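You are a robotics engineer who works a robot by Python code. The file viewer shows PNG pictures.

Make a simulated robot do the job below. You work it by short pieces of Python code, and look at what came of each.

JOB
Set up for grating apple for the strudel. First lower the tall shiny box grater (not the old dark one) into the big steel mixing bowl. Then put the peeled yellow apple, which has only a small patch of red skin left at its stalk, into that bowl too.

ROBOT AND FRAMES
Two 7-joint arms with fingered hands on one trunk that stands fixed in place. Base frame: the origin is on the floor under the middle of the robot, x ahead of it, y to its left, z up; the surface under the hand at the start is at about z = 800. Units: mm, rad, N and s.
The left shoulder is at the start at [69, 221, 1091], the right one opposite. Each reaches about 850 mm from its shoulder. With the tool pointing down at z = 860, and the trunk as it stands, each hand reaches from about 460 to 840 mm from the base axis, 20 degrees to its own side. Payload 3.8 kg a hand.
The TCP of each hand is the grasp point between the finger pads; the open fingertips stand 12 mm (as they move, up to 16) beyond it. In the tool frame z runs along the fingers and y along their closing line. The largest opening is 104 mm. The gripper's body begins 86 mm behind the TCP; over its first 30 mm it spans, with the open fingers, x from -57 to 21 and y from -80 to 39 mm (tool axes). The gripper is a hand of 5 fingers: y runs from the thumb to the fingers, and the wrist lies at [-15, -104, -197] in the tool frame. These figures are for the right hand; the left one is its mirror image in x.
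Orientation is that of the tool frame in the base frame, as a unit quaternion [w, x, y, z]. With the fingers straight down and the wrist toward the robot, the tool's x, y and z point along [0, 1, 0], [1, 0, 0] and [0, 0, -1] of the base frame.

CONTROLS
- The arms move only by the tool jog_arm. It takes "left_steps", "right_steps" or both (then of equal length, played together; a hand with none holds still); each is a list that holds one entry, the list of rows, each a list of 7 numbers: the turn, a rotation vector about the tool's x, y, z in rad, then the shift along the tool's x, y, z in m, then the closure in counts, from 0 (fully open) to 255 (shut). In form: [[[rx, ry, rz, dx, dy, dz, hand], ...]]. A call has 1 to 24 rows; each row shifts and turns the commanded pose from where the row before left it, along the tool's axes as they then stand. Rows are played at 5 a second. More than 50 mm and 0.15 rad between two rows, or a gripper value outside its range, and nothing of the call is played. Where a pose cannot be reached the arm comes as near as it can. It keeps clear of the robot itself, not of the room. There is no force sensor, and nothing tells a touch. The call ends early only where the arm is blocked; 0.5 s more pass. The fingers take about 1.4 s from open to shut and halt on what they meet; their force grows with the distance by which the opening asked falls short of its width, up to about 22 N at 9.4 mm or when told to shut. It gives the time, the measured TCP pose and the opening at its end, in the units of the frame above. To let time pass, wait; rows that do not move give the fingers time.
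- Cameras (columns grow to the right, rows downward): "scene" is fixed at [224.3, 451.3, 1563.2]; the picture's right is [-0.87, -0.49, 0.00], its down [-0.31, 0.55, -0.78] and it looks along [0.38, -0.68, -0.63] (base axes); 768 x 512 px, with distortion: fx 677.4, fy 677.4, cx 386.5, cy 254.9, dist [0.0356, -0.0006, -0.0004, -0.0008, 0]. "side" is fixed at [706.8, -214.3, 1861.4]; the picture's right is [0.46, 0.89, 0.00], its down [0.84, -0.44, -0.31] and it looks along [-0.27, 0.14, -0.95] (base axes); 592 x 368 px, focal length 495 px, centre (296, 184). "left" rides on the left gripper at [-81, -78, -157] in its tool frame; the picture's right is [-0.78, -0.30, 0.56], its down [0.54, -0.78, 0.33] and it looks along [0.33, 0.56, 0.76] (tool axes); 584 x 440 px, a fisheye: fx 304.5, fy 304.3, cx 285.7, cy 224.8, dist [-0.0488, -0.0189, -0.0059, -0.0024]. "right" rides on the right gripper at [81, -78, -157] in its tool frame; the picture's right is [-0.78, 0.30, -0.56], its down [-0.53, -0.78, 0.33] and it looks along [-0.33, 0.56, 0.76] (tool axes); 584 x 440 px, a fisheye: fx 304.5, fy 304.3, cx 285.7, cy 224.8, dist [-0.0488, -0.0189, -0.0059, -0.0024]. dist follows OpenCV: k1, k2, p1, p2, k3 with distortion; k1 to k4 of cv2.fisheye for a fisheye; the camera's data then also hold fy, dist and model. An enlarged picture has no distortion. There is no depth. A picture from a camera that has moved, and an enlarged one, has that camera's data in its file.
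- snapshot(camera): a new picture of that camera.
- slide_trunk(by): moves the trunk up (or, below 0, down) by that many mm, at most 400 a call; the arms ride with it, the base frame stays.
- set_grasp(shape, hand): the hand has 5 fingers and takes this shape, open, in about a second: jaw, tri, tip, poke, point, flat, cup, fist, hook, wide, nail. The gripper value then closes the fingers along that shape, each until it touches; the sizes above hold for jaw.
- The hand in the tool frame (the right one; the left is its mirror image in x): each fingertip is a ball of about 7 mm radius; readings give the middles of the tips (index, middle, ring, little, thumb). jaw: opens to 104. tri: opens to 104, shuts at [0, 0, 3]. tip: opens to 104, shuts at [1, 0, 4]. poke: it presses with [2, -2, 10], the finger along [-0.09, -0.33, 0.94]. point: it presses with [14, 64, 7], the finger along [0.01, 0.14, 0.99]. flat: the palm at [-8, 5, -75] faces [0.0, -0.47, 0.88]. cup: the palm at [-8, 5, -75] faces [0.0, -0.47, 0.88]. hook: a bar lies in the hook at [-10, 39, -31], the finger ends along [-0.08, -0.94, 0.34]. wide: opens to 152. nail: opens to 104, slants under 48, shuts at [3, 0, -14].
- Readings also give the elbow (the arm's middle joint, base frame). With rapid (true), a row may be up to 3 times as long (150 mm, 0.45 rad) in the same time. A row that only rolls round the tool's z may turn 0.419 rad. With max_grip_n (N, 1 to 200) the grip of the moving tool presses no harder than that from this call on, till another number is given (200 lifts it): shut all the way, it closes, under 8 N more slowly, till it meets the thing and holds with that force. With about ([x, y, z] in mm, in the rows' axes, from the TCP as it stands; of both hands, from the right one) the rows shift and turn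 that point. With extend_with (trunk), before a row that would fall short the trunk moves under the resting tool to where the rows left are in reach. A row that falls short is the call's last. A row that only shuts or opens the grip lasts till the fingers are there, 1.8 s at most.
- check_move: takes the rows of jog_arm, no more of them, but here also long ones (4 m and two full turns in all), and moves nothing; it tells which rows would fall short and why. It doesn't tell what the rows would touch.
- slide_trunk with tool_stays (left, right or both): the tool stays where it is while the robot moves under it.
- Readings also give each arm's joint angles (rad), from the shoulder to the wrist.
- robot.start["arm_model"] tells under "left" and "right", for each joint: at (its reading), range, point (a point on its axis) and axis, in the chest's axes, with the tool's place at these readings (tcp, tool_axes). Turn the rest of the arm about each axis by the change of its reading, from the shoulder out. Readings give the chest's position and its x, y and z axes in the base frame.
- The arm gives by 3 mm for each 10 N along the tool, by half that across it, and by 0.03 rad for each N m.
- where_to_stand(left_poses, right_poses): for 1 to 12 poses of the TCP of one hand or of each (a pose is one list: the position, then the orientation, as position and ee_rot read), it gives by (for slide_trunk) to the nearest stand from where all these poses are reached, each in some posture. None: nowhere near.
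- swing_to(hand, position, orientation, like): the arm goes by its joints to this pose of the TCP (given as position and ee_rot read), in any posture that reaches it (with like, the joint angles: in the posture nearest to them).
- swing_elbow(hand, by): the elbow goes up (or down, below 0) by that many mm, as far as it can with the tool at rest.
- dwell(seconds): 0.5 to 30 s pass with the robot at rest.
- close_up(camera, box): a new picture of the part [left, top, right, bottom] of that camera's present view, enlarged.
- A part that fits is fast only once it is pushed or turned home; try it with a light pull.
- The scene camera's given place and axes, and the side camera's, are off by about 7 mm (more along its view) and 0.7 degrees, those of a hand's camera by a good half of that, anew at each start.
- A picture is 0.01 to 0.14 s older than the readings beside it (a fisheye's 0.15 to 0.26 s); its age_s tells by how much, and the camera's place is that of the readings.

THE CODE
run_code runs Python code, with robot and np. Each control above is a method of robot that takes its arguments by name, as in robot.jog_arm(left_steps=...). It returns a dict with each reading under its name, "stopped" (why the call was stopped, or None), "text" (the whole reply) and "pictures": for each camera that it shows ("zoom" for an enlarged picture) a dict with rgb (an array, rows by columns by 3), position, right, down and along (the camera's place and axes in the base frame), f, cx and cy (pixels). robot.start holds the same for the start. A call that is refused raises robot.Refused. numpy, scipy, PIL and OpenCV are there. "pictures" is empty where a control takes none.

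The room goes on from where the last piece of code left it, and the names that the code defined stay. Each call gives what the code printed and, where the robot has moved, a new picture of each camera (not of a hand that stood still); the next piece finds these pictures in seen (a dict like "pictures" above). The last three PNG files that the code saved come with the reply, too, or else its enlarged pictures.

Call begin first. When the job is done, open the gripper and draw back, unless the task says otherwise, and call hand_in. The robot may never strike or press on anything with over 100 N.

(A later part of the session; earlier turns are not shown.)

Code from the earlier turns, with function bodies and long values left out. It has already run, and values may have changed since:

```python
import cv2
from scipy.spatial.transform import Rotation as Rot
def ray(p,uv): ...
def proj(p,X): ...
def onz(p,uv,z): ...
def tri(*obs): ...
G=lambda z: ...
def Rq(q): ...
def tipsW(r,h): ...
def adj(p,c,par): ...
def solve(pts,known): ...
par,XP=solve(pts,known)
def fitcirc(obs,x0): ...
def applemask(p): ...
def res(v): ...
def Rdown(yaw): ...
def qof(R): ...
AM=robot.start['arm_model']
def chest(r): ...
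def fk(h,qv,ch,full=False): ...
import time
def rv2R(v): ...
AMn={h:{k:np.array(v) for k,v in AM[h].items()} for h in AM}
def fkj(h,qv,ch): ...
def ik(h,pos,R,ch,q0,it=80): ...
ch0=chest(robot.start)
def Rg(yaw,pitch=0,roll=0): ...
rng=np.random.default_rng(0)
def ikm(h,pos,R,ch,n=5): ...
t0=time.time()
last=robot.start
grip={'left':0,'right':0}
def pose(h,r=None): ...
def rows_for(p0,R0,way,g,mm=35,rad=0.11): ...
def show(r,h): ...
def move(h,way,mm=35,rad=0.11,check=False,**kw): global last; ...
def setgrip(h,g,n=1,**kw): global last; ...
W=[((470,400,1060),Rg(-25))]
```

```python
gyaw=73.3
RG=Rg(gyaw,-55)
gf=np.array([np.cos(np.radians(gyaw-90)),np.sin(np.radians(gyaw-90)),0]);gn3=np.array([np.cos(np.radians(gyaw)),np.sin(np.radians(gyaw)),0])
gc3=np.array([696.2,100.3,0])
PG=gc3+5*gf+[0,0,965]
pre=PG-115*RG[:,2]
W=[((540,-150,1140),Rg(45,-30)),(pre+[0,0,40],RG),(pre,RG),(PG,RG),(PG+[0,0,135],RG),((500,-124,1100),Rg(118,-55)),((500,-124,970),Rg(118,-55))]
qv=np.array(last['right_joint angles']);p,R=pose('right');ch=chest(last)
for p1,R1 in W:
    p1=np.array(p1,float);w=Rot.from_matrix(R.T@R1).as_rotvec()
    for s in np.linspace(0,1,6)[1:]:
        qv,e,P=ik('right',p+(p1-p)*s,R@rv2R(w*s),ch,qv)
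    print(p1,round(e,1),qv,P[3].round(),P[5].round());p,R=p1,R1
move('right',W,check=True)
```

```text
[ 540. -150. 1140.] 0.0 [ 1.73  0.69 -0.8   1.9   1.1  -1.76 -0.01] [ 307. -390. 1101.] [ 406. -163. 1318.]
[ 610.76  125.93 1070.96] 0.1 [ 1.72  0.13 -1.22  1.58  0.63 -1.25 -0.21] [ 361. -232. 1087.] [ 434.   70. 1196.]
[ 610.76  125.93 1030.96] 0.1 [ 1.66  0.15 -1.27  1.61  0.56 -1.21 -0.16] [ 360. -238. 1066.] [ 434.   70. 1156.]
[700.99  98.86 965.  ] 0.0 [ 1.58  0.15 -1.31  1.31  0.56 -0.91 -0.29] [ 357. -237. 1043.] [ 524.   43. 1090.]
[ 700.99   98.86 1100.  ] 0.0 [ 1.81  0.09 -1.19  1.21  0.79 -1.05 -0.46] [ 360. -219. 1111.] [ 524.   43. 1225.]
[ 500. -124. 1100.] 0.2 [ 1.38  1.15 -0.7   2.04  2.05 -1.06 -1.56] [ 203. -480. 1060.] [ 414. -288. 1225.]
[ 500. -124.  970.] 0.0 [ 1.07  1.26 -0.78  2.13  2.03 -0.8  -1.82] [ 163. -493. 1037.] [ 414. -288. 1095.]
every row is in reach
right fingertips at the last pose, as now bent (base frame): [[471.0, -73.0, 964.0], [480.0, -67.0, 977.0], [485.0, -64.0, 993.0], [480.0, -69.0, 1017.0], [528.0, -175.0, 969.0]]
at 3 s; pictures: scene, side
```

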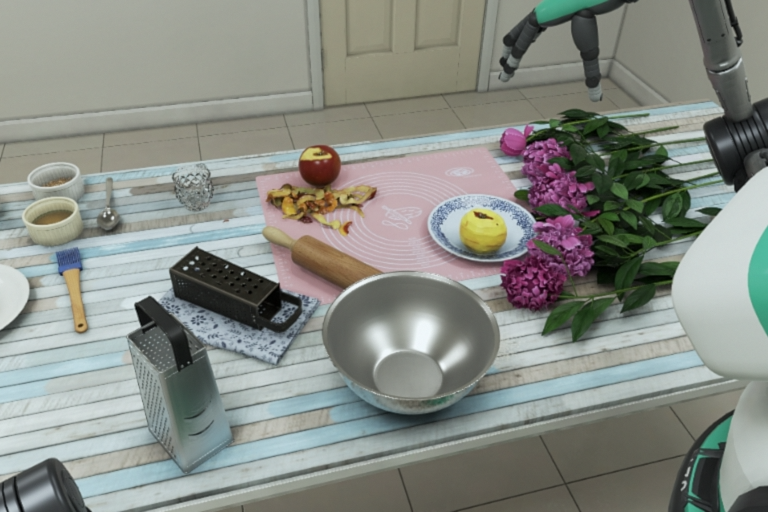

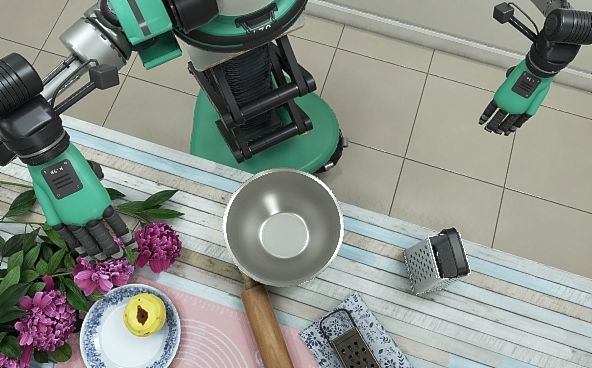

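```python
last=robot.set_grasp(shape='tri',hand='right');print(last['right_fingertips'],last['right_finger_gap'])
setgrip('right',50,3)
t1=robot.close_up(camera='scene',box=[470,0,650,120])
RG=Rg(gyaw,-55)
pre=PG-115*RG[:,2]
W=[((520,230,1060),Rg(0,-10)),(pre+[-20,20,40],Rg(55,-45)),(pre,RG),(PG,RG),(PG+[0,0,135],RG),((600,0,1100),Rg(20,-55)),((500,-124,1100),Rg(-35,-55)),((500,-124,970),Rg(-35,-55))]
def sim(h,W):
    qv=np.array(last[h+'_joint angles']);p,R=pose(h);ch=chest(last)
    for p1,R1 in W:
        p1=np.array(p1,float);w=Rot.from_matrix(R.T@R1).as_rotvec()
        for s in np.linspace(0,1,9)[1:]:
            qv,e,P=ik(h,p+(p1-p)*s,R@rv2R(w*s),ch,qv)
        print(p1,round(e,1),qv,P[3].round(),P[5].round());p,R=p1,R1
sim('left',W)
move('left',W,check=True)
```

```text
[[8.8, 58.5, 2.5], [-9.1, 58.5, 3.8], [-24.9, -7.5, -49.9], [-37.0, -7.8, -55.7], [0.1, -58.8, 2.0]] 102.0
t 5.2 stopped None right [ 432.3 -361.1 1178.9] y [ 1.  0. -0.] z [-0.  0. -1.] gap 85.0 q [1.632, 1.21, -0.428, 1.881, 1.429, -2.007, 0.489] elbow [183.7, -490.0, 1100.3] chest [28.8, -0.2, 1099.7]
[[9.0, 49.6, 4.4], [-9.0, 48.9, 3.7], [-25.1, -6.4, -55.0], [-36.4, -8.5, -62.3], [-0.2, -49.4, 2.5]]
[ 520.  230. 1060.] 0.0 [ 1.39  1.03 -0.61  1.99  1.25 -1.66  0.8 ] [ 229.  463. 1052.] [ 415.  279. 1252.]
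[ 590.76  145.93 1070.96] 0.0 [ 1.37  0.71 -0.79  2.09  0.54 -1.8   2.04] [ 292.  396. 1019.] [ 408.  147. 1200.]
[ 610.76  125.93 1030.96] 0.0 [ 1.33  0.55 -0.98  2.02  0.15 -1.92  2.4 ] [310. 354. 994.] [ 418.   75. 1132.]
[700.99  98.86 965.  ] 0.0 [ 1.33  0.39 -1.08  1.61  0.06 -1.64  2.45] [325. 309. 983.] [ 508.   48. 1066.]
[ 700.99   98.86 1100.  ] 0.0 [ 1.56  0.33 -0.97  1.55  0.18 -1.78  2.27] [ 349.  291. 1046.] [ 508.   48. 1201.]
[ 600.    0. 1100.] 0.0 [ 1.37  0.56 -0.78  1.93  0.77 -1.29  1.74] [ 313.  359. 1010.] [ 444.  124. 1201.]
[ 500. -124. 1100.] 0.0 [ 1.42  0.29 -0.76  1.57  1.56 -1.21  0.79] [ 343.  284. 1011.] [ 512.   75. 1201.]
[ 500. -124.  970.] 0.0 [ 1.16  0.35 -0.83  1.63  1.49 -1.05  0.63] [308. 301. 944.] [ 512.   75. 1071.]
every row is in reach
left fingertips at the last pose, as now bent (base frame): [[546.0, -162.0, 972.0], [552.0, -155.0, 957.0], [560.0, -145.0, 946.0], [571.0, -123.0, 945.0], [452.0, -92.0, 968.0]]
at 5 s; pictures: scene, right, side, 027_zoom.png
```

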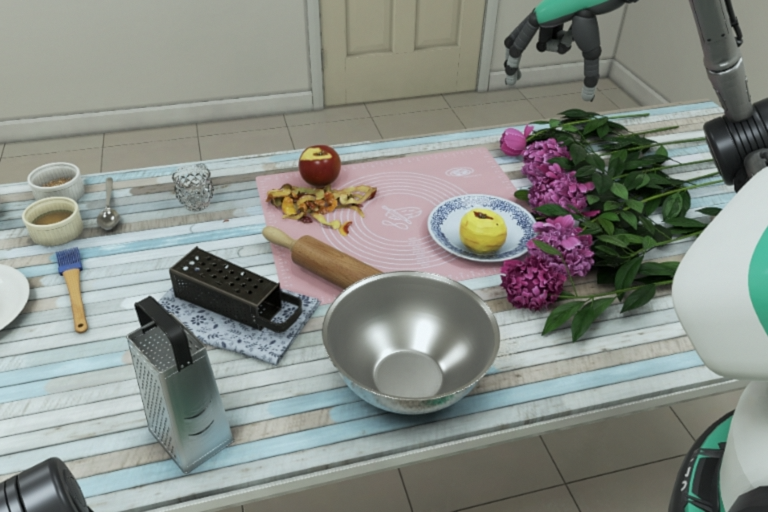

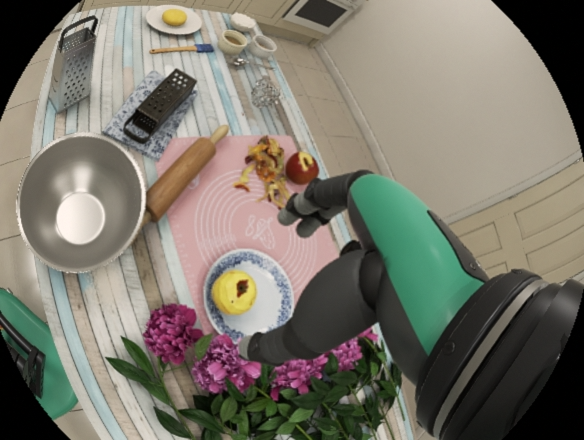

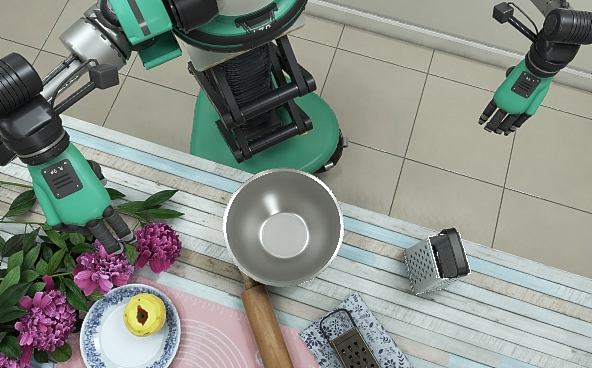

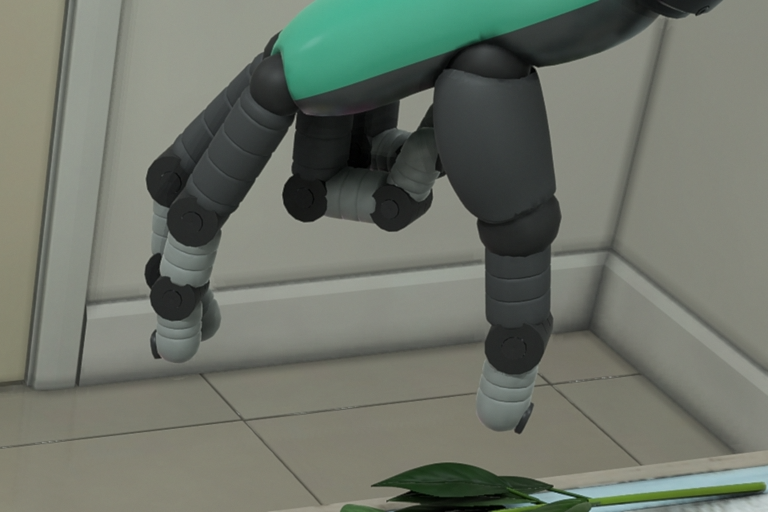

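```python
setgrip('right',0,2)
move('left',W[:3])
```

```text
t 10.6 stopped None right [ 432.3 -361.1 1178.9] y [ 1.  0. -0.] z [-0.  0. -1.] gap 97.3 q [1.632, 1.21, -0.428, 1.881, 1.429, -2.007, 0.489] elbow [183.7, -490.0, 1100.3] chest [28.8, -0.2, 1099.7]
[[9.6, 56.4, 2.5], [-8.6, 57.7, 4.7], [-25.1, -6.4, -55.0], [-36.4, -8.5, -62.3], [-0.1, -59.5, 1.0]]
t 16.6 stopped None left [ 611.3  126.4 1029.8] y [ 0.28  0.96 -0.  ] z [ 0.79 -0.23 -0.57] gap 103.8 q [1.33, 0.546, -0.981, 2.016, 0.147, -1.932, 2.398] elbow [311.2, 353.2, 993.5] chest [30.4, 0.1, 1100.6]
  err [ 0.54  0.47 -1.16] 0.46
at 17 s; pictures: scene, right, left, side
```

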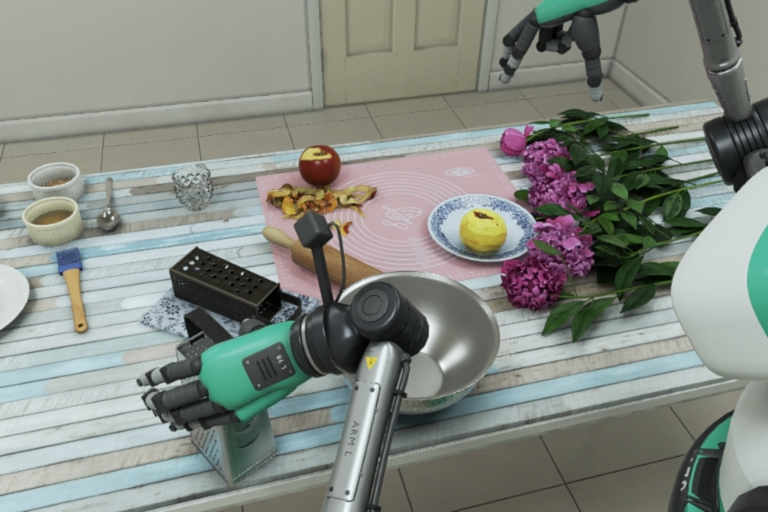

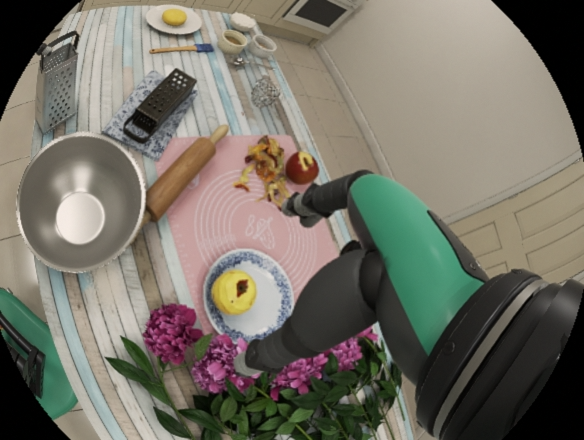

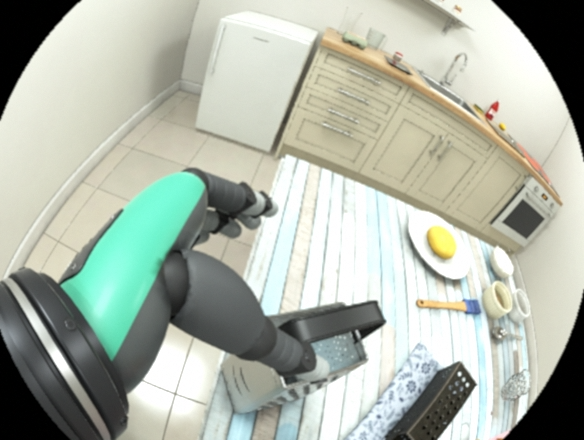

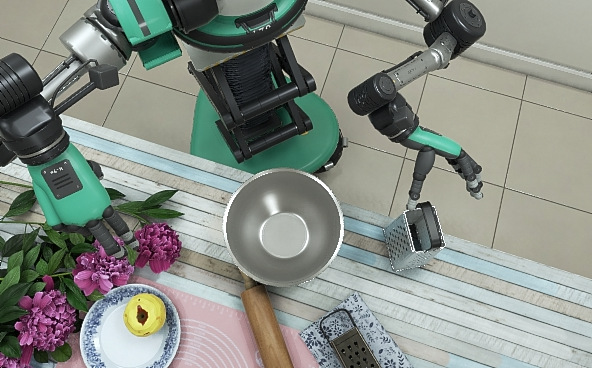

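```python
print(last['text'])
d1=robot.close_up(camera='side',box=[360,180,490,285])
d2=robot.close_up(camera='scene',box=[130,290,330,500])
d3=robot.close_up(camera='left',box=[215,265,395,430])
```

```text
time_s: 16.6
left_position: [611.3, 126.4, 1029.8]
left_ee_rot: [0.457, 0.125, 0.878, -0.066]
left_finger_gap: 103.8
left_shape: jaw
left_fingertips: [[-6.1, 57.4, 2.9], [10.7, 59.0, 4.6], [27.6, 60.0, 0.1], [43.2, 57.2, -18.5], [0.8, -59.6, 1.8]]
left_joint angles: [1.33, 0.546, -0.981, 2.016, 0.147, -1.932, 2.398]
left_elbow: [311.2, 353.2, 993.5]
right_position: [432.6, -361.4, 1178.7]
right_ee_rot: [-0.001, 0.707, 0.707, -0.001]
right_finger_gap: 97.3
right_shape: tri
right_fingertips: [[9.6, 56.4, 2.5], [-8.9, 59.3, 4.2], [-25.1, -6.4, -55.0], [-36.4, -8.5, -62.3], [-0.1, -59.5, 1.0]]
right_joint angles: [1.634, 1.21, -0.428, 1.881, 1.428, -2.009, 0.489]
right_elbow: [185.0, -488.4, 1102.1]
left joints allow a turn about the tool's z of: [6.283, -0.524]
trunk travel left (down, up): [-175.0, 281.0]
chest position: [30.4, 0.1, 1100.6]
chest axes: [[0.9786, 0.0001, -0.2059], [0.0, 1.0, 0.0002], [0.2059, -0.0002, 0.9786]]
at 19 s; pictures: 034_zoom.png, 035_zoom.png, 036_zoom.png
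```

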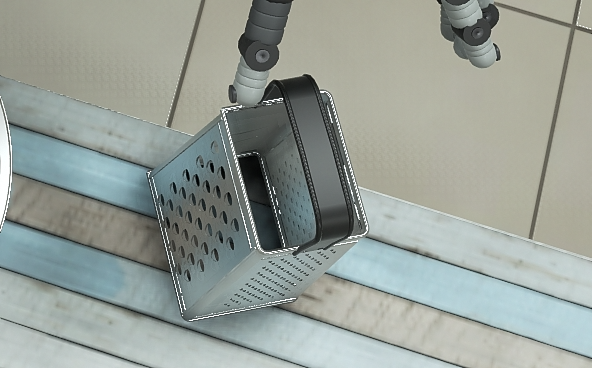

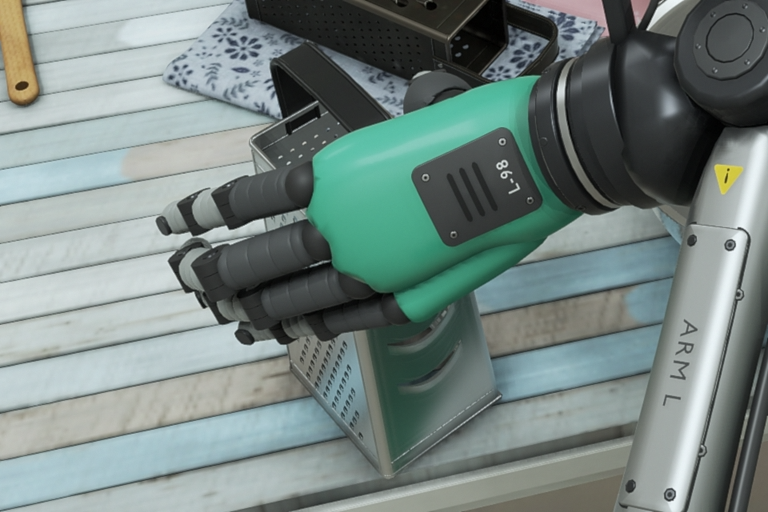

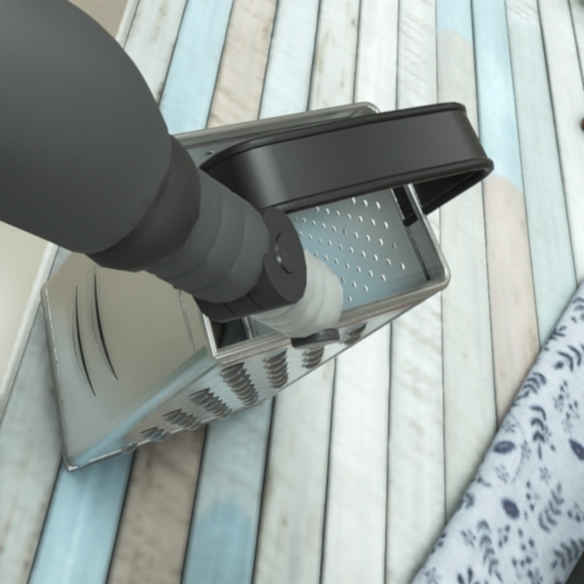

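```python
D1,D2,D3=adj(G(d1),'side',par),adj(G(d2),'scene',par),adj(G(d3),'left',par)
P2={'tnr':tri((D1,(221,108)),(D3,(213,360))),
'tfr':tri((D1,(259,254)),(D3,(448,284))),
'tfl':tri((D1,(368,233)),(D2,(250,139)),(D3,(371,103))),
'bnr':tri((D1,(148,173)),(D2,(501,396)),(D3,(67,470))),
'bnl':tri((D2,(389,478)),(D3,(42,290))),
'bfl':tri((D1,(297,300)),(D2,(291,368)))}
for k,v in P2.items(): print(k,v,v[0]-XP[k])
print('tnl',onz(D1,(329,91),980.5),'bfr',onz(D1,(187,321),804))
print('thumb',tipsW(last,'left'))
d4=robot.close_up(camera='side',box=[360,180,490,285])
a=G(d1)['rgb'].astype(float).mean(2);b=G(d4)['rgb'].astype(float).mean(2)
print(cv2.phaseCorrelate(a[100:330,140:380],b[100:330,140:380]))
```

```text
tnr (array([589.77,  69.89, 980.18]), [0.4, 0.4]) [-61.65 -14.4   -0.55]
tfr (array([663.89,  48.27, 977.32]), [0.4, 0.4]) [-60.59 -14.07  -2.44]
tfl (array([680.04, 102.36, 980.51]), [0.4, 1.3, 1.6]) [-60.38 -14.29  -0.56]
bnr (array([580.83,  65.55, 804.31]), [0.9, 0.4, 1.0]) [-61.03 -15.02   0.23]
bnl (array([601.  , 131.44, 802.55]), [0.8, 0.8]) [-60.63 -15.16  -1.58]
bfl (array([689.91, 106.61, 801.37]), [0.5, 0.5]) [-60.96 -13.8    1.1 ]
tnl [607.93 124.89 980.5 ] bfr [670.78  40.72 804.  ]
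thumb [[ 633.01  179.87 1033.04]
 [ 625.54  183.69 1018.3 ]
 [ 612.97  188.37 1007.03]
 [ 588.97  192.45 1004.92]
 [ 595.59   68.9  1028.21]]
((-0.0030691055333278427, 0.0011627177580066927), 0.9979603734424559)
at 21 s; pictures: 037_zoom.png
```

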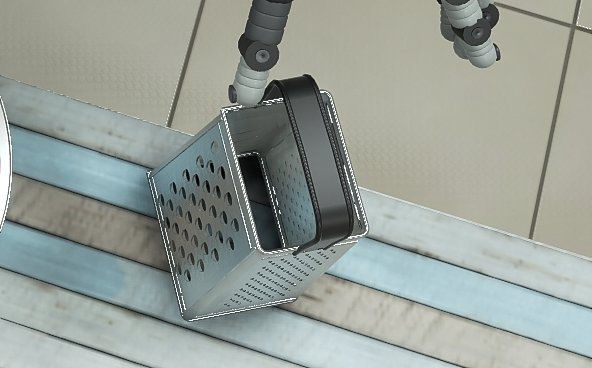

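```python
gc3=np.array([635.4,85.8,0])
PG=gc3+5*gf+[0,0,965]
W=[(PG-70*RG[:,2],RG)]
sim('left',W+[(PG,RG)])
move('left',W,mm=15)
e1=robot.close_up(camera='side',box=[360,160,500,285])
e3=robot.close_up(camera='left',box=[190,160,400,400])
```

```text
[ 585.27  100.84 1005.15] 0.3 [ 1.39  0.56 -1.15  2.08  0.19 -1.98  2.57] [ 316.  354. 1006.] [ 392.   50. 1106.]
[640.19  84.36 965.  ] 0.1 [ 1.38  0.48 -1.22  1.84  0.13 -1.81  2.59] [324. 331. 996.] [ 447.   33. 1066.]
t 23.8 stopped None left [ 585.5  101.4 1005.5] y [ 0.29  0.96 -0.  ] z [ 0.78 -0.24 -0.58] gap 103.8 q [1.279, 0.51, -1.037, 2.077, 0.084, -1.991, 2.452] elbow [307.9, 339.6, 976.8] chest [30.1, 0.1, 1100.6]
  err [0.23 0.56 0.35] 0.28
at 24 s; pictures: scene, left, side, 039_zoom.png, 040_zoom.png
```

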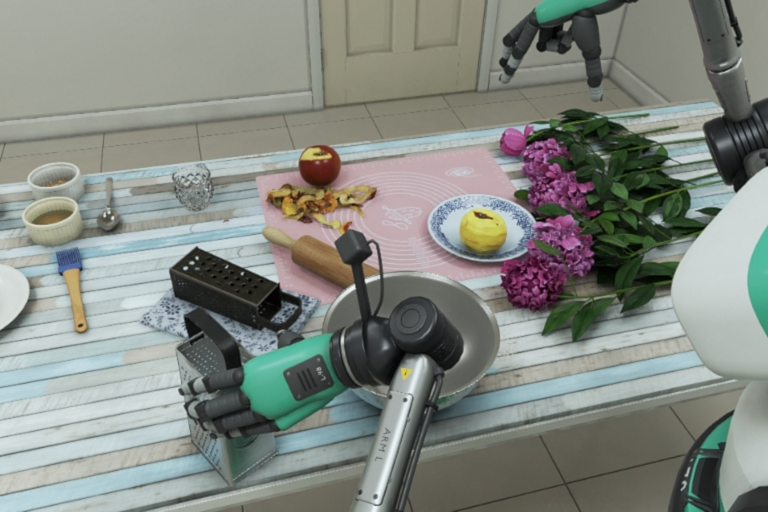

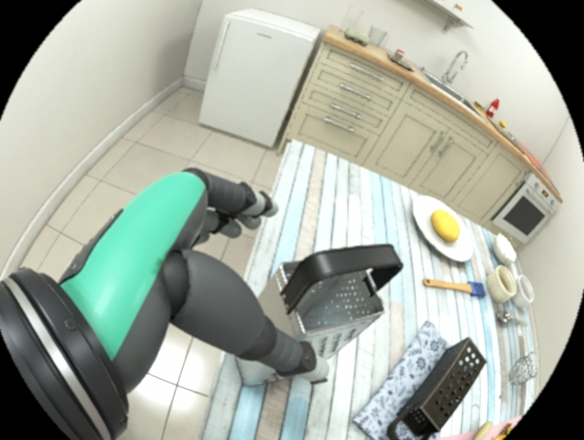

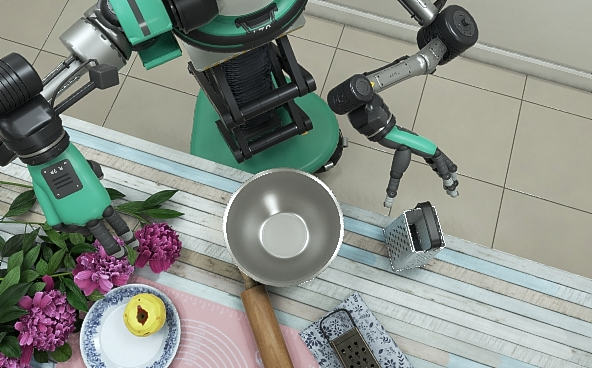

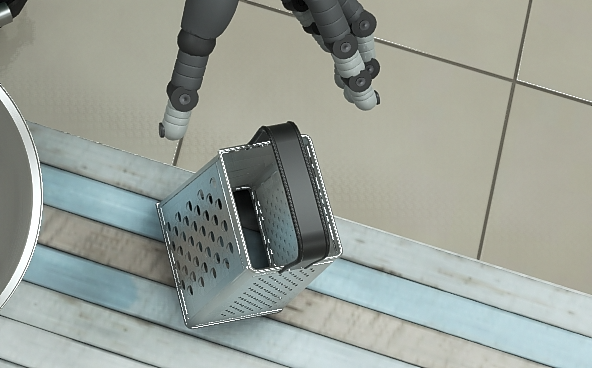

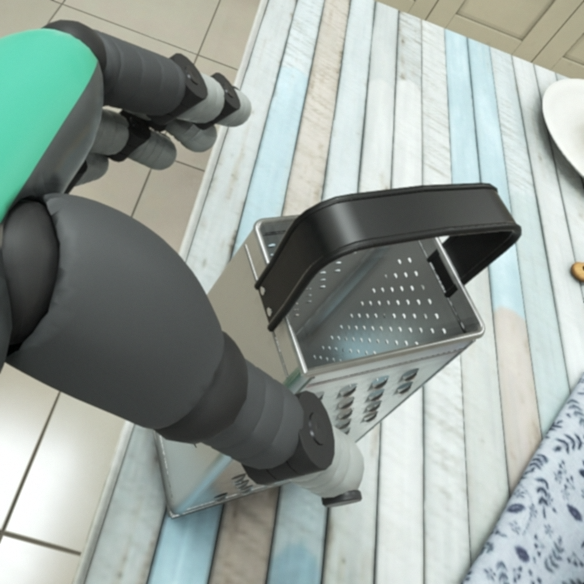

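```python
E1,E3=adj(G(e1),'side',par),adj(G(e3),'left',par)
def gl_(X): X=np.array(X)-gc3;return np.array([X@gf,X@gn3,X[2]])
for n,u1,u3 in (('tnr',(219,150),(303,377)),('tfr',(252,271),(485,331)),('tnl',(307,135),(255,222))):
    X,e=tri((E1,u1),(E3,u3));print(n,gl_(X),e)
o,d=ray(E3,(430,186));print('handle top left edge',gl_(o+d*((10-(o-gc3)@gn3)/(d@gn3))))
o,d=ray(E3,(430,228));print('handle top right edge',gl_(o+d*((-10-(o-gc3)@gn3)/(d@gn3))))
print('tips',[gl_(t) for t in tipsW(last,'left')])
print('tips seen',proj(E3,tipsW(last,'left')),proj(E1,tipsW(last,'left')))
move('left',[(PG-20*RG[:,2],RG)],mm=10)
e1=robot.close_up(camera='side',box=[360,160,500,285])
e3=robot.close_up(camera='left',box=[170,130,400,400])
```

```text
tnr [-39.29 -28.29 977.38] [1.4, 1.4]
tfr [ 37.72 -27.45 978.13] [1.1, 1.1]
tnl [-38.28  28.45 977.9 ] [0.8, 0.8]
handle top left edge [   6.86   10.   1020.09]
handle top right edge [ -10.07  -10.   1028.92]
tips [array([ -46.21,   57.99, 1008.75]), array([-54.5 ,  59.6 , 994.04]), array([-67.92,  60.63, 982.82]), array([-92.12,  57.9 , 980.8 ]), array([ -51.45,  -59.  , 1003.87])]
tips seen [[235.61 104.65]
 [202.53 128.65]
 [160.54 147.08]
 [ 94.49 159.57]
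 [337.27 463.99]] [[363.15 101.1 ]
 [354.64  94.87]
 [344.91  79.68]
 [329.25  45.53]
 [171.47 129.16]]
t 27.8 stopped None left [624.8  88.3 975.6] y [0.29 0.96 0.01] z [ 0.79 -0.24 -0.57] gap 103.8 q [1.278, 0.459, -1.089, 1.915, 0.04, -1.868, 2.48] elbow [314.3, 325.6, 975.0] chest [30.3, 0.2, 1100.3]
  err [ 0.3  -0.77 -0.87] 0.41
at 28 s; pictures: scene, left, side, 043_zoom.png, 044_zoom.png
```

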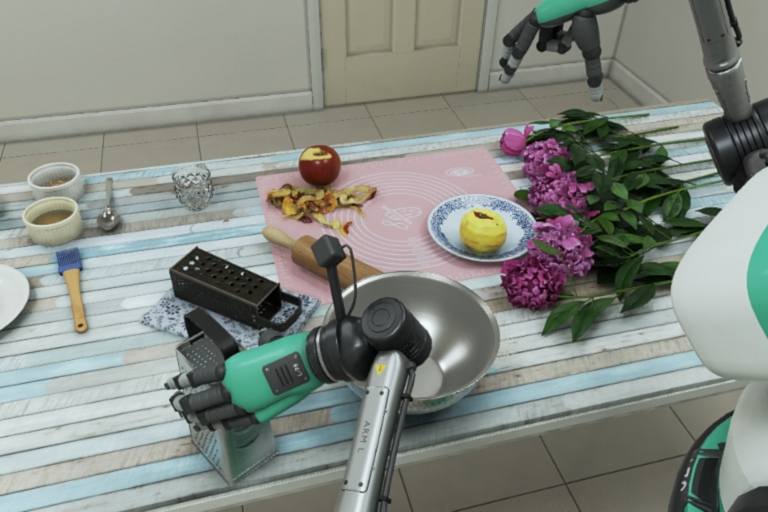

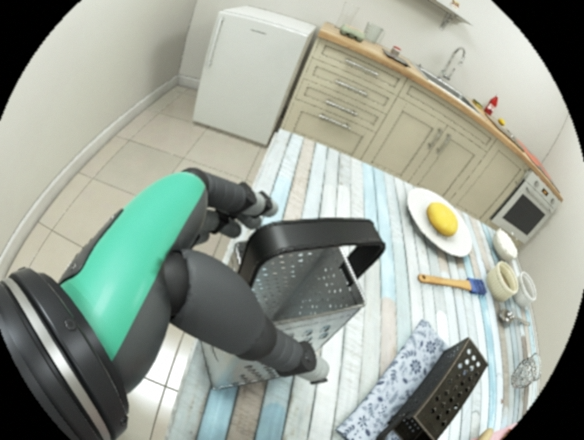

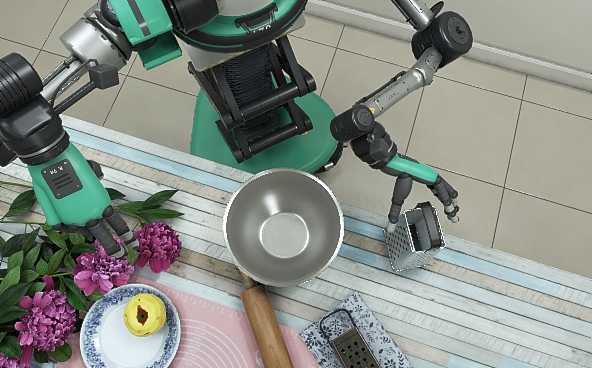

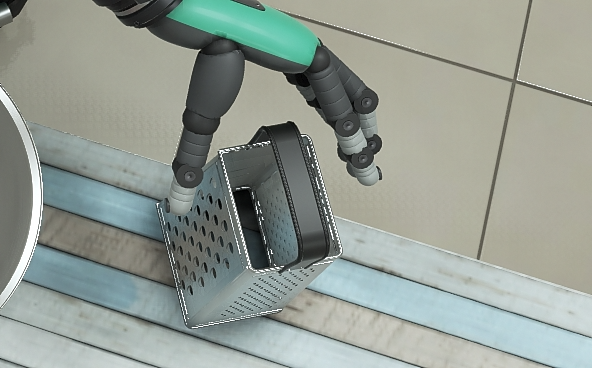

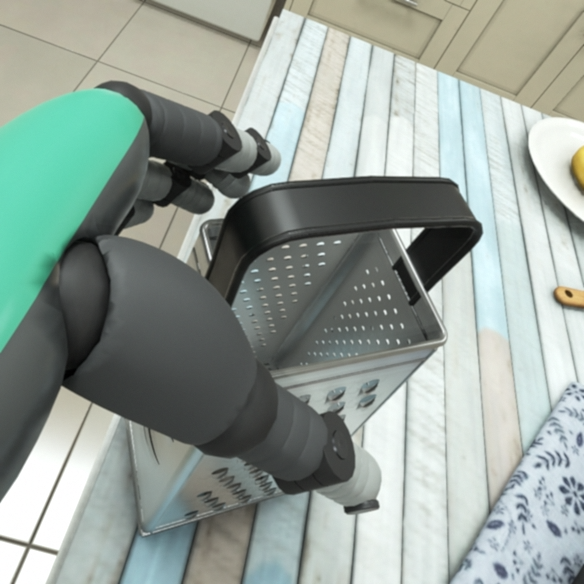

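```python
PG=gc3+4*gf+[0,0,962]
move('left',[(PG,RG)],mm=6)
for g in (45,85):
    grip['left']=g
last=robot.jog_arm(left_steps=[[[0,0,0,0,0,0,g] for g in (30,60,85,85)]]);show(last,'left')
print([gl_(t) for t in tipsW(last,'left')])
e1=robot.close_up(camera='side',box=[360,160,500,285])
e2=robot.close_up(camera='scene',box=[130,290,330,500])
```

```text
t 31.2 stopped None left [638.1  84.1 962.2] y [ 0.28  0.96 -0.  ] z [ 0.78 -0.23 -0.58] gap 103.8 q [1.281, 0.436, -1.112, 1.841, 0.038, -1.824, 2.503] elbow [317.7, 320.9, 972.8] chest [30.0, 0.2, 1100.9]
  err [-1.13 -0.55  0.2 ] 0.36
t 33.5 stopped None left [638.1  84.4 961.9] y [ 0.28  0.96 -0.  ] z [ 0.78 -0.23 -0.58] gap 69.8 q [1.279, 0.436, -1.11, 1.841, 0.038, -1.824, 2.503] elbow [319.0, 321.0, 972.3] chest [30.1, 0.2, 1100.8]
[array([ 10.42,  41.17, 965.2 ]), array([ -0.27,  40.92, 950.59]), array([-12.94,  41.16, 939.95]), array([-31.99,  43.57, 935.53]), array([  5.15, -42.26, 960.39])]
at 34 s; pictures: scene, left, side, 048_zoom.png, 049_zoom.png
```

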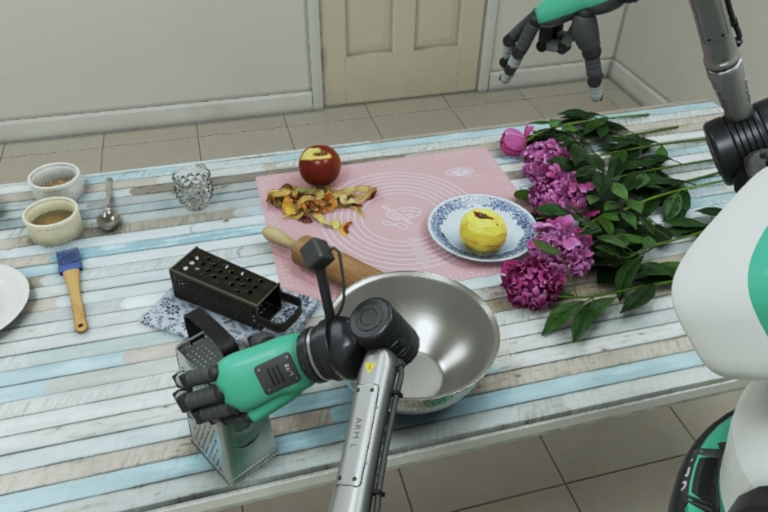

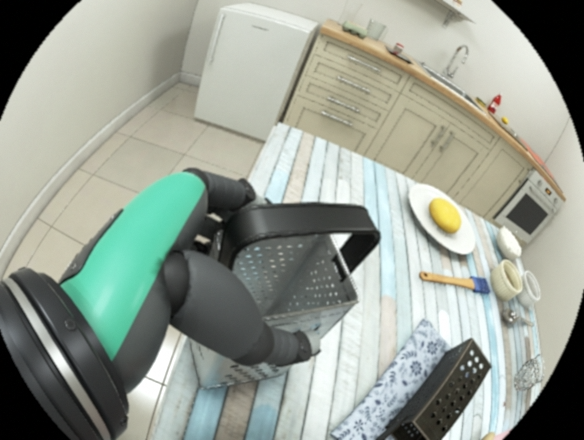

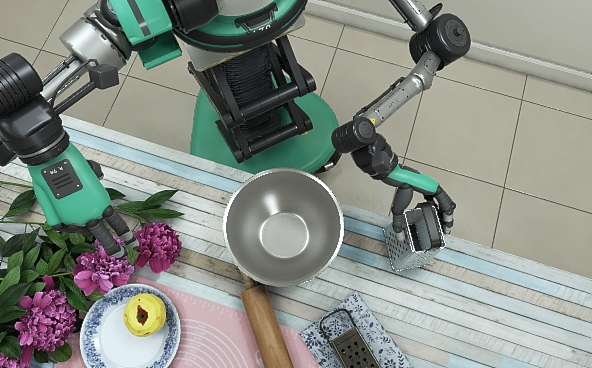

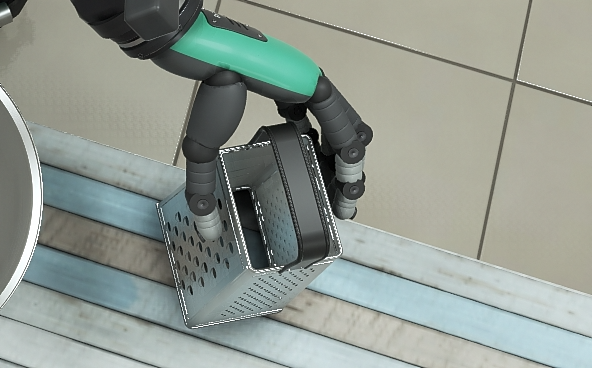

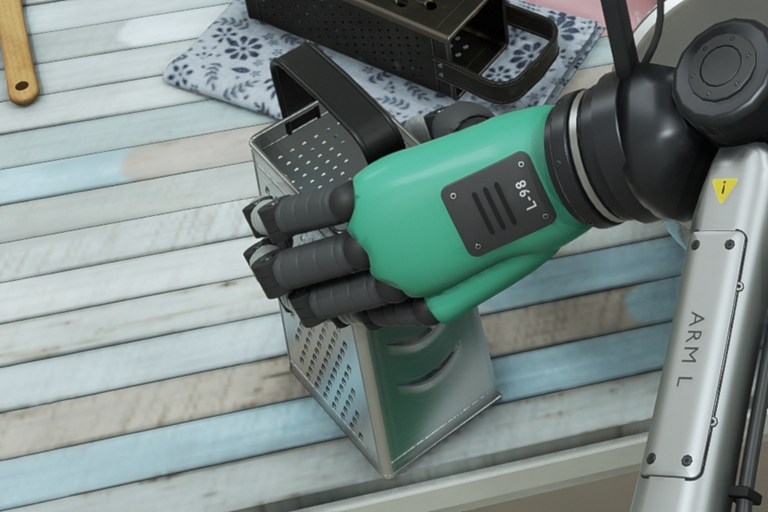

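```python
last=robot.jog_arm(left_steps=[[[0,0,0,0,0,0,g] for g in (100,112,124,140,170,255)]],max_grip_n=18);grip['left']=255
show(last,'left');print([gl_(t) for t in tipsW(last,'left')])
e1=robot.close_up(camera='side',box=[360,160,500,285])
e2=robot.close_up(camera='scene',box=[130,290,330,500])
e3=robot.close_up(camera='left',box=[170,160,400,400])
```

```text
t 37.5 stopped None left [638.4  84.3 961.9] y [0.28 0.96 0.  ] z [ 0.78 -0.23 -0.58] gap 53.9 q [1.281, 0.436, -1.112, 1.841, 0.037, -1.824, 2.501] elbow [319.0, 321.0, 972.3] chest [30.2, 0.2, 1100.8]
[array([ 10.55,  33.85, 964.24]), array([  0.08,  35.84, 950.33]), array([-13.11,  34.72, 939.82]), array([-31.79,  35.17, 933.68]), array([  5.88, -35.86, 960.45])]
at 38 s; pictures: scene, left, side, 052_zoom.png, 053_zoom.png, 054_zoom.png
```

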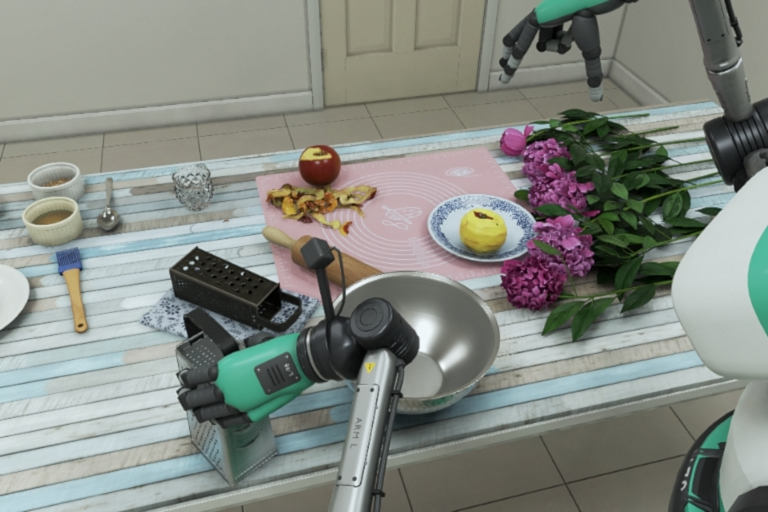

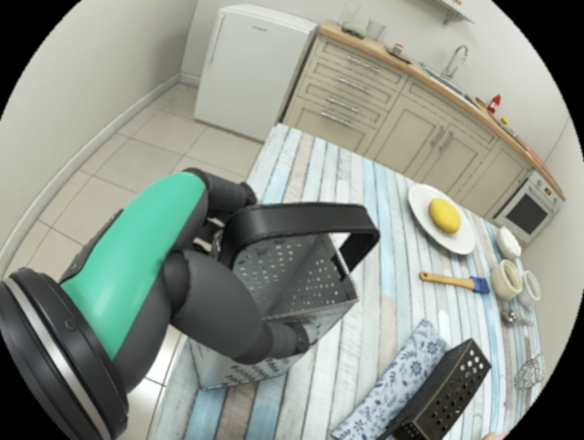

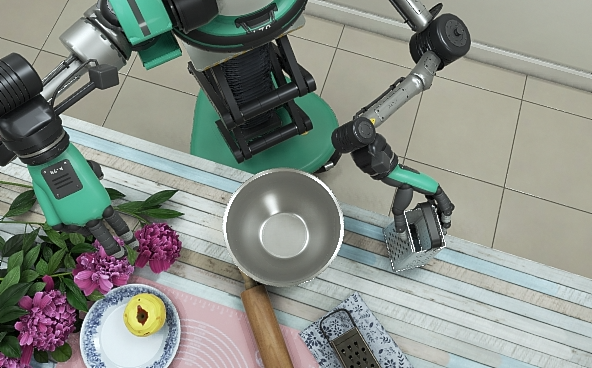

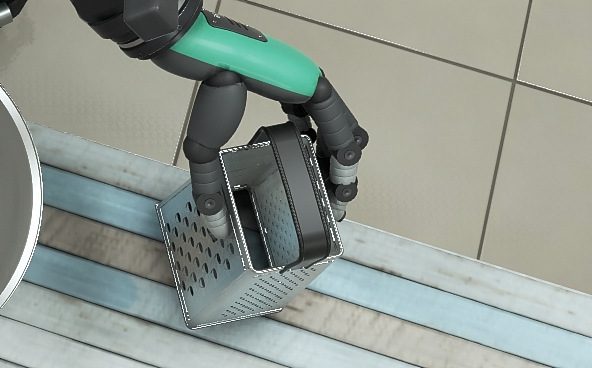

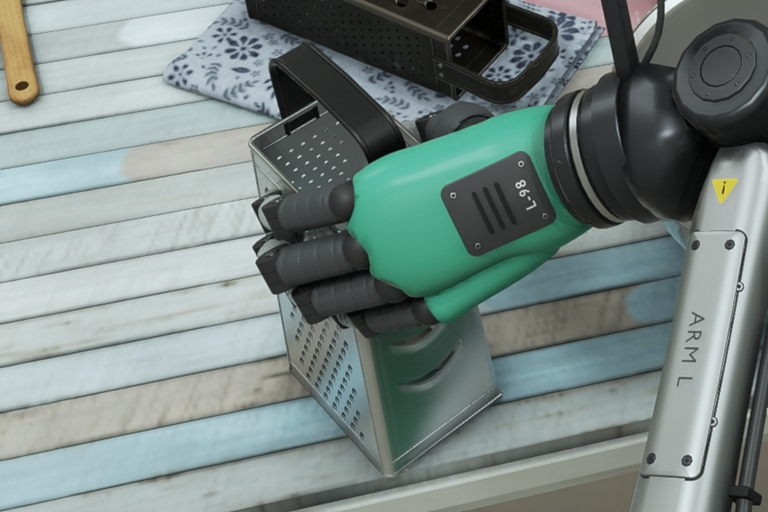

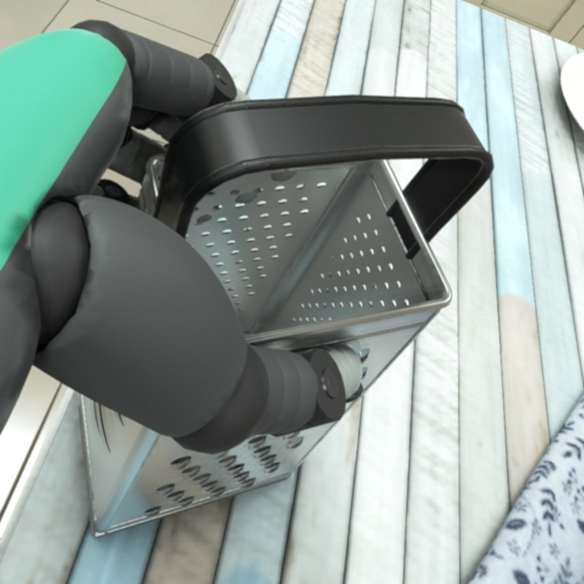

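```python
pH,RH=pose('left')
Rgr0=np.stack([gf,gn3,[0,0,1.]],1);pgr0=gc3+[0,0,802.]
relR=RH.T@Rgr0;relp=RH.T@(pgr0-pH)   # grater base frame in the tool frame
E3grip=G(e3)
move('left',[(pH+[2,0,12],RH),(pH+[6,-2,35],RH)],mm=6)
e2=robot.close_up(camera='scene',box=[130,290,330,500])
e3=robot.close_up(camera='left',box=[170,160,400,400])
```

```text
t 41.6 stopped None left [645.6  83.1 996.7] y [0.28 0.96 0.  ] z [ 0.78 -0.23 -0.58] gap 53.7 q [1.332, 0.405, -1.063, 1.819, 0.068, -1.855, 2.442] elbow [325.0, 312.0, 981.7] chest [30.4, 0.2, 1100.8]
  err [ 1.2  0.8 -0.2] 0.28
at 42 s; pictures: scene, left, side, 057_zoom.png, 058_zoom.png
```

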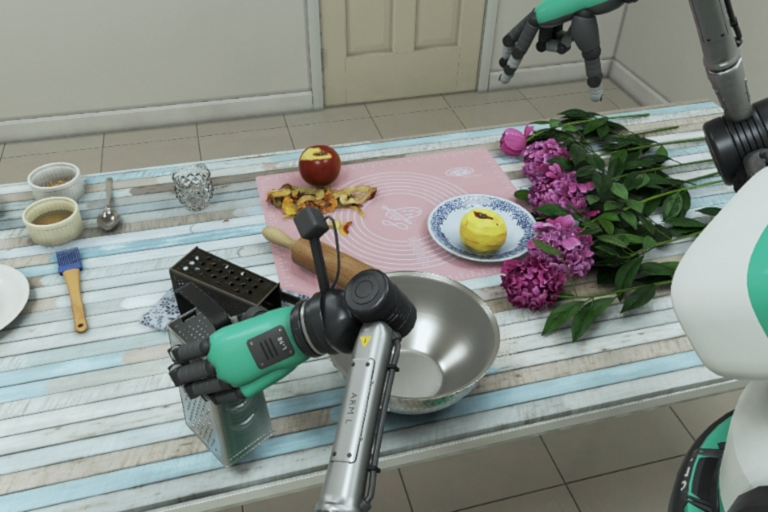

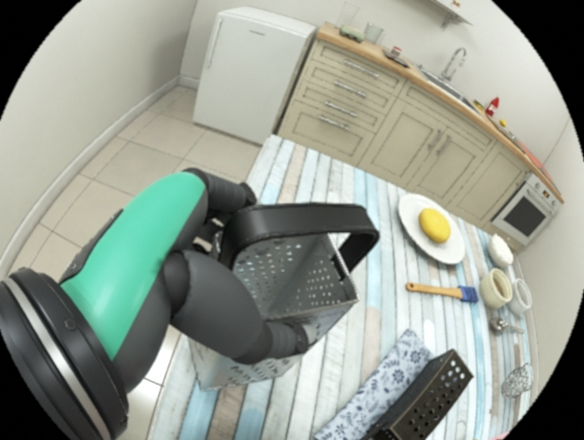

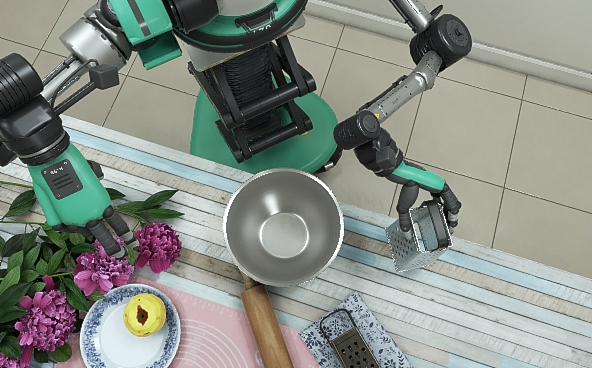

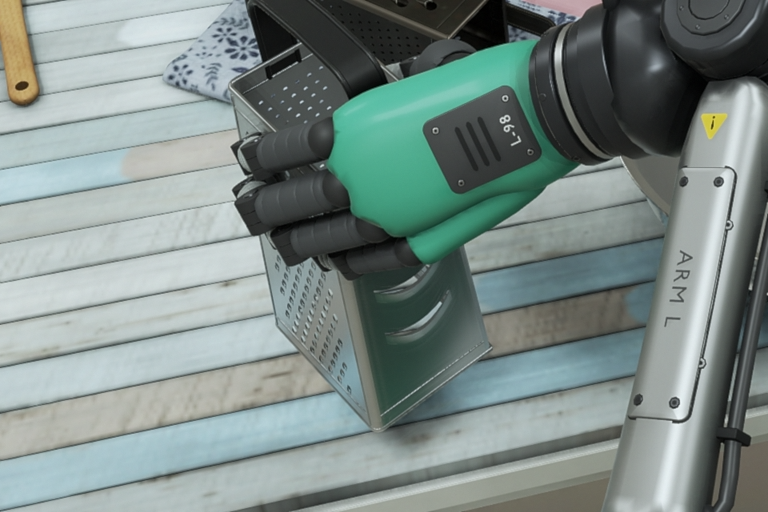

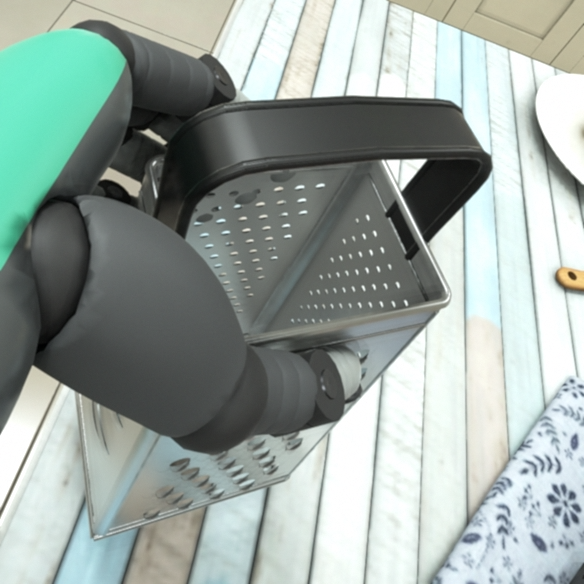

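```python
def u(a): return np.array([np.cos(np.radians(a)),np.sin(np.radians(a)),0])
bc3=np.array([496.5,-130.1,0])
ch=chest(last)
for psi in (45,60,80,100,115):
    out=[]
    q0=last['right_joint angles']
    for z in (980,890):
        qv,e,P=ik('right',bc3+70*u(psi-90)+[0,0,z],Rg(psi),ch,q0);q0=qv;out.append((round(e),qv,P[3].round()))
    print(psi,out)
    qv,e,P=ik('right',np.array([521.6,-446.4,855]),Rg(psi),ch,last['right_joint angles']);print('   pick',round(e),qv)
    qv,e,P=ik('left',bc3+[0,0,965],Rg(psi-90,-55),ch,last['left_joint angles']);print('   left',round(e),qv,P[3].round())
T1=adj(G(t1),'scene',par);pr,Rr=np.array([432.3,-361.1,1178.9]),Rg(0)
for n,uv,x in (('ringPIP',(305,200),-23),('ringDIP',(392,207),-25),('index tip',(177,340),9),('thumb',(499,408),0),('palm1',(310,113),15),('palm2',(420,92),15)):
    o,d=ray(T1,uv);o=Rr.T@(o-pr);d=Rr.T@d;print(n,o+d*(x-o[0])/d[0])
```

```text
45 [(0, array([ 1.24,  0.87, -0.64,  1.84,  1.37, -1.48, -0.04]), array([ 254., -433., 1010.])), (0, array([ 1.04,  0.92, -0.68,  1.87,  1.28, -1.29, -0.09]), array([ 227., -442.,  981.]))]
   pick 0 [ 0.95  1.41 -0.74  1.48  1.94 -1.12 -0.89]
   left 0 [ 1.45  0.42 -1.21  1.47  1.99 -0.91  0.33] [ 336.  315. 1014.]
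60 [(0, array([ 1.29,  0.78, -0.66,  1.68,  1.48, -1.53, -0.33]), array([ 276., -412., 1011.])), (0, array([ 1.1 ,  0.82, -0.69,  1.72,  1.41, -1.36, -0.4 ]), array([ 250., -421.,  977.]))]
   pick 0 [ 0.97  1.27 -0.65  1.32  1.91 -1.36 -1.15]
   left 0 [ 1.47  0.55 -1.28  1.72  1.66 -0.67  0.8 ] [ 323.  349. 1021.]
80 [(0, array([ 1.38,  0.64, -0.7 ,  1.47,  1.59, -1.64, -0.69]), array([ 305., -379., 1018.])), (0, array([ 1.2 ,  0.67, -0.73,  1.51,  1.53, -1.49, -0.78]), array([ 283., -387.,  980.]))]
   pick 0 [ 1.06  1.07 -0.55  1.1   1.76 -1.7  -1.47]
   left 0 [ 1.34  0.57 -1.19  1.98  0.9  -0.78  1.58] [310. 356. 992.]
100 [(0, array([ 1.47,  0.49, -0.76,  1.26,  1.67, -1.78, -1.  ]), array([ 330., -342., 1032.])), (0, array([ 1.3 ,  0.53, -0.79,  1.31,  1.61, -1.66, -1.1 ]), array([ 312., -350.,  991.]))]
   pick 0 [ 1.23  0.92 -0.61  0.88  1.63 -1.95 -1.81]
   left 0 [ 1.24  0.46 -1.17  2.11  0.41 -1.16  2.03] [310. 327. 962.]
115 [(0, array([ 1.53,  0.39, -0.8 ,  1.13,  1.71, -1.9 , -1.22]), array([ 343., -313., 1043.])), (0, array([ 1.37,  0.43, -0.84,  1.17,  1.65, -1.78, -1.32]), array([ 329., -322., 1001.]))]
   pick 0 [ 1.49  0.91 -1.1   0.73  1.81 -1.98 -2.11]
   left 0 [ 1.24  0.33 -1.22  2.12  0.19 -1.47  2.25] [319. 290. 955.]
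ringPIP [-23.    26.09 -34.94]
ringDIP [-25.     0.22 -37.94]
index tip [ 9.   48.87  3.11]
thumb [  0.   -48.73   3.47]
palm1 [ 15.    18.29 -75.51]
palm2 [ 15.   -11.31 -87.62]
at 42 s; pictures: none, as the robot has not moved
```

```python
def tool_for(pg,Rgr): 
    R=Rgr@relR.T;return (np.array(pg,float)-R@relp,R)
def Rgrater(ang,tilt=0):
    R=np.stack([u(ang),u(ang+90),[0,0,1.]],1)
    return R@rv2R(np.array([-np.radians(tilt),0,0]))  # top leans toward +n
W=[tool_for([645,70,938],Rgrater(-25)),tool_for([575,-40,938],Rgrater(-60)),tool_for([492,-130,938],Rgrater(-90))]
sim('left',W)
txt=robot.check_move(left_steps=[rows_for(*pose('left'),W,255,4000,6)])['text'];print(txt)
if 'every row' in txt:
    move('left',W,mm=18,rad=0.08)
    f1=robot.close_up(camera='side',box=[195,130,375,300])
    f2=robot.close_up(camera='scene',box=[290,170,530,425])
    f3=robot.close_up(camera='right',box=[0,110,170,290])
```

```text
[ 647.75   68.08 1097.9 ] 0.3 [ 1.49  0.38 -0.94  1.8   0.23 -1.84  2.25] [ 343.  307. 1031.] [ 449.   44. 1199.]
[ 576.15  -43.15 1097.9 ] 0.0 [ 1.41  0.4  -0.88  1.99  0.51 -1.54  2.  ] [ 336.  313. 1011.] [ 400.   51. 1199.]
[ 491.43 -133.3  1097.9 ] 0.0 [ 1.38  0.33 -0.86  2.02  0.81 -1.31  1.7 ] [ 338.  294. 1001.] [ 386.   36. 1199.]
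every row is in reach
left fingertips at the last pose, as now bent (base frame): [[525.0, -139.0, 1102.0], [526.0, -130.0, 1088.0], [526.0, -117.0, 1076.0], [526.0, -98.0, 1071.0], [455.0, -135.0, 1097.0]]
t 48.7 stopped None left [ 491.2 -132.8 1098.3] y [1.   0.   0.01] z [ 0.01 -0.82 -0.57] gap 53.8 q [1.381, 0.337, -0.862, 2.023, 0.81, -1.293, 1.71] elbow [336.3, 295.9, 998.1] chest [30.4, 0.3, 1100.7]
  err [-0.23  0.5   0.4 ] 0.71
at 49 s; pictures: scene, left, side, 062_zoom.png, 063_zoom.png, 064_zoom.png
```

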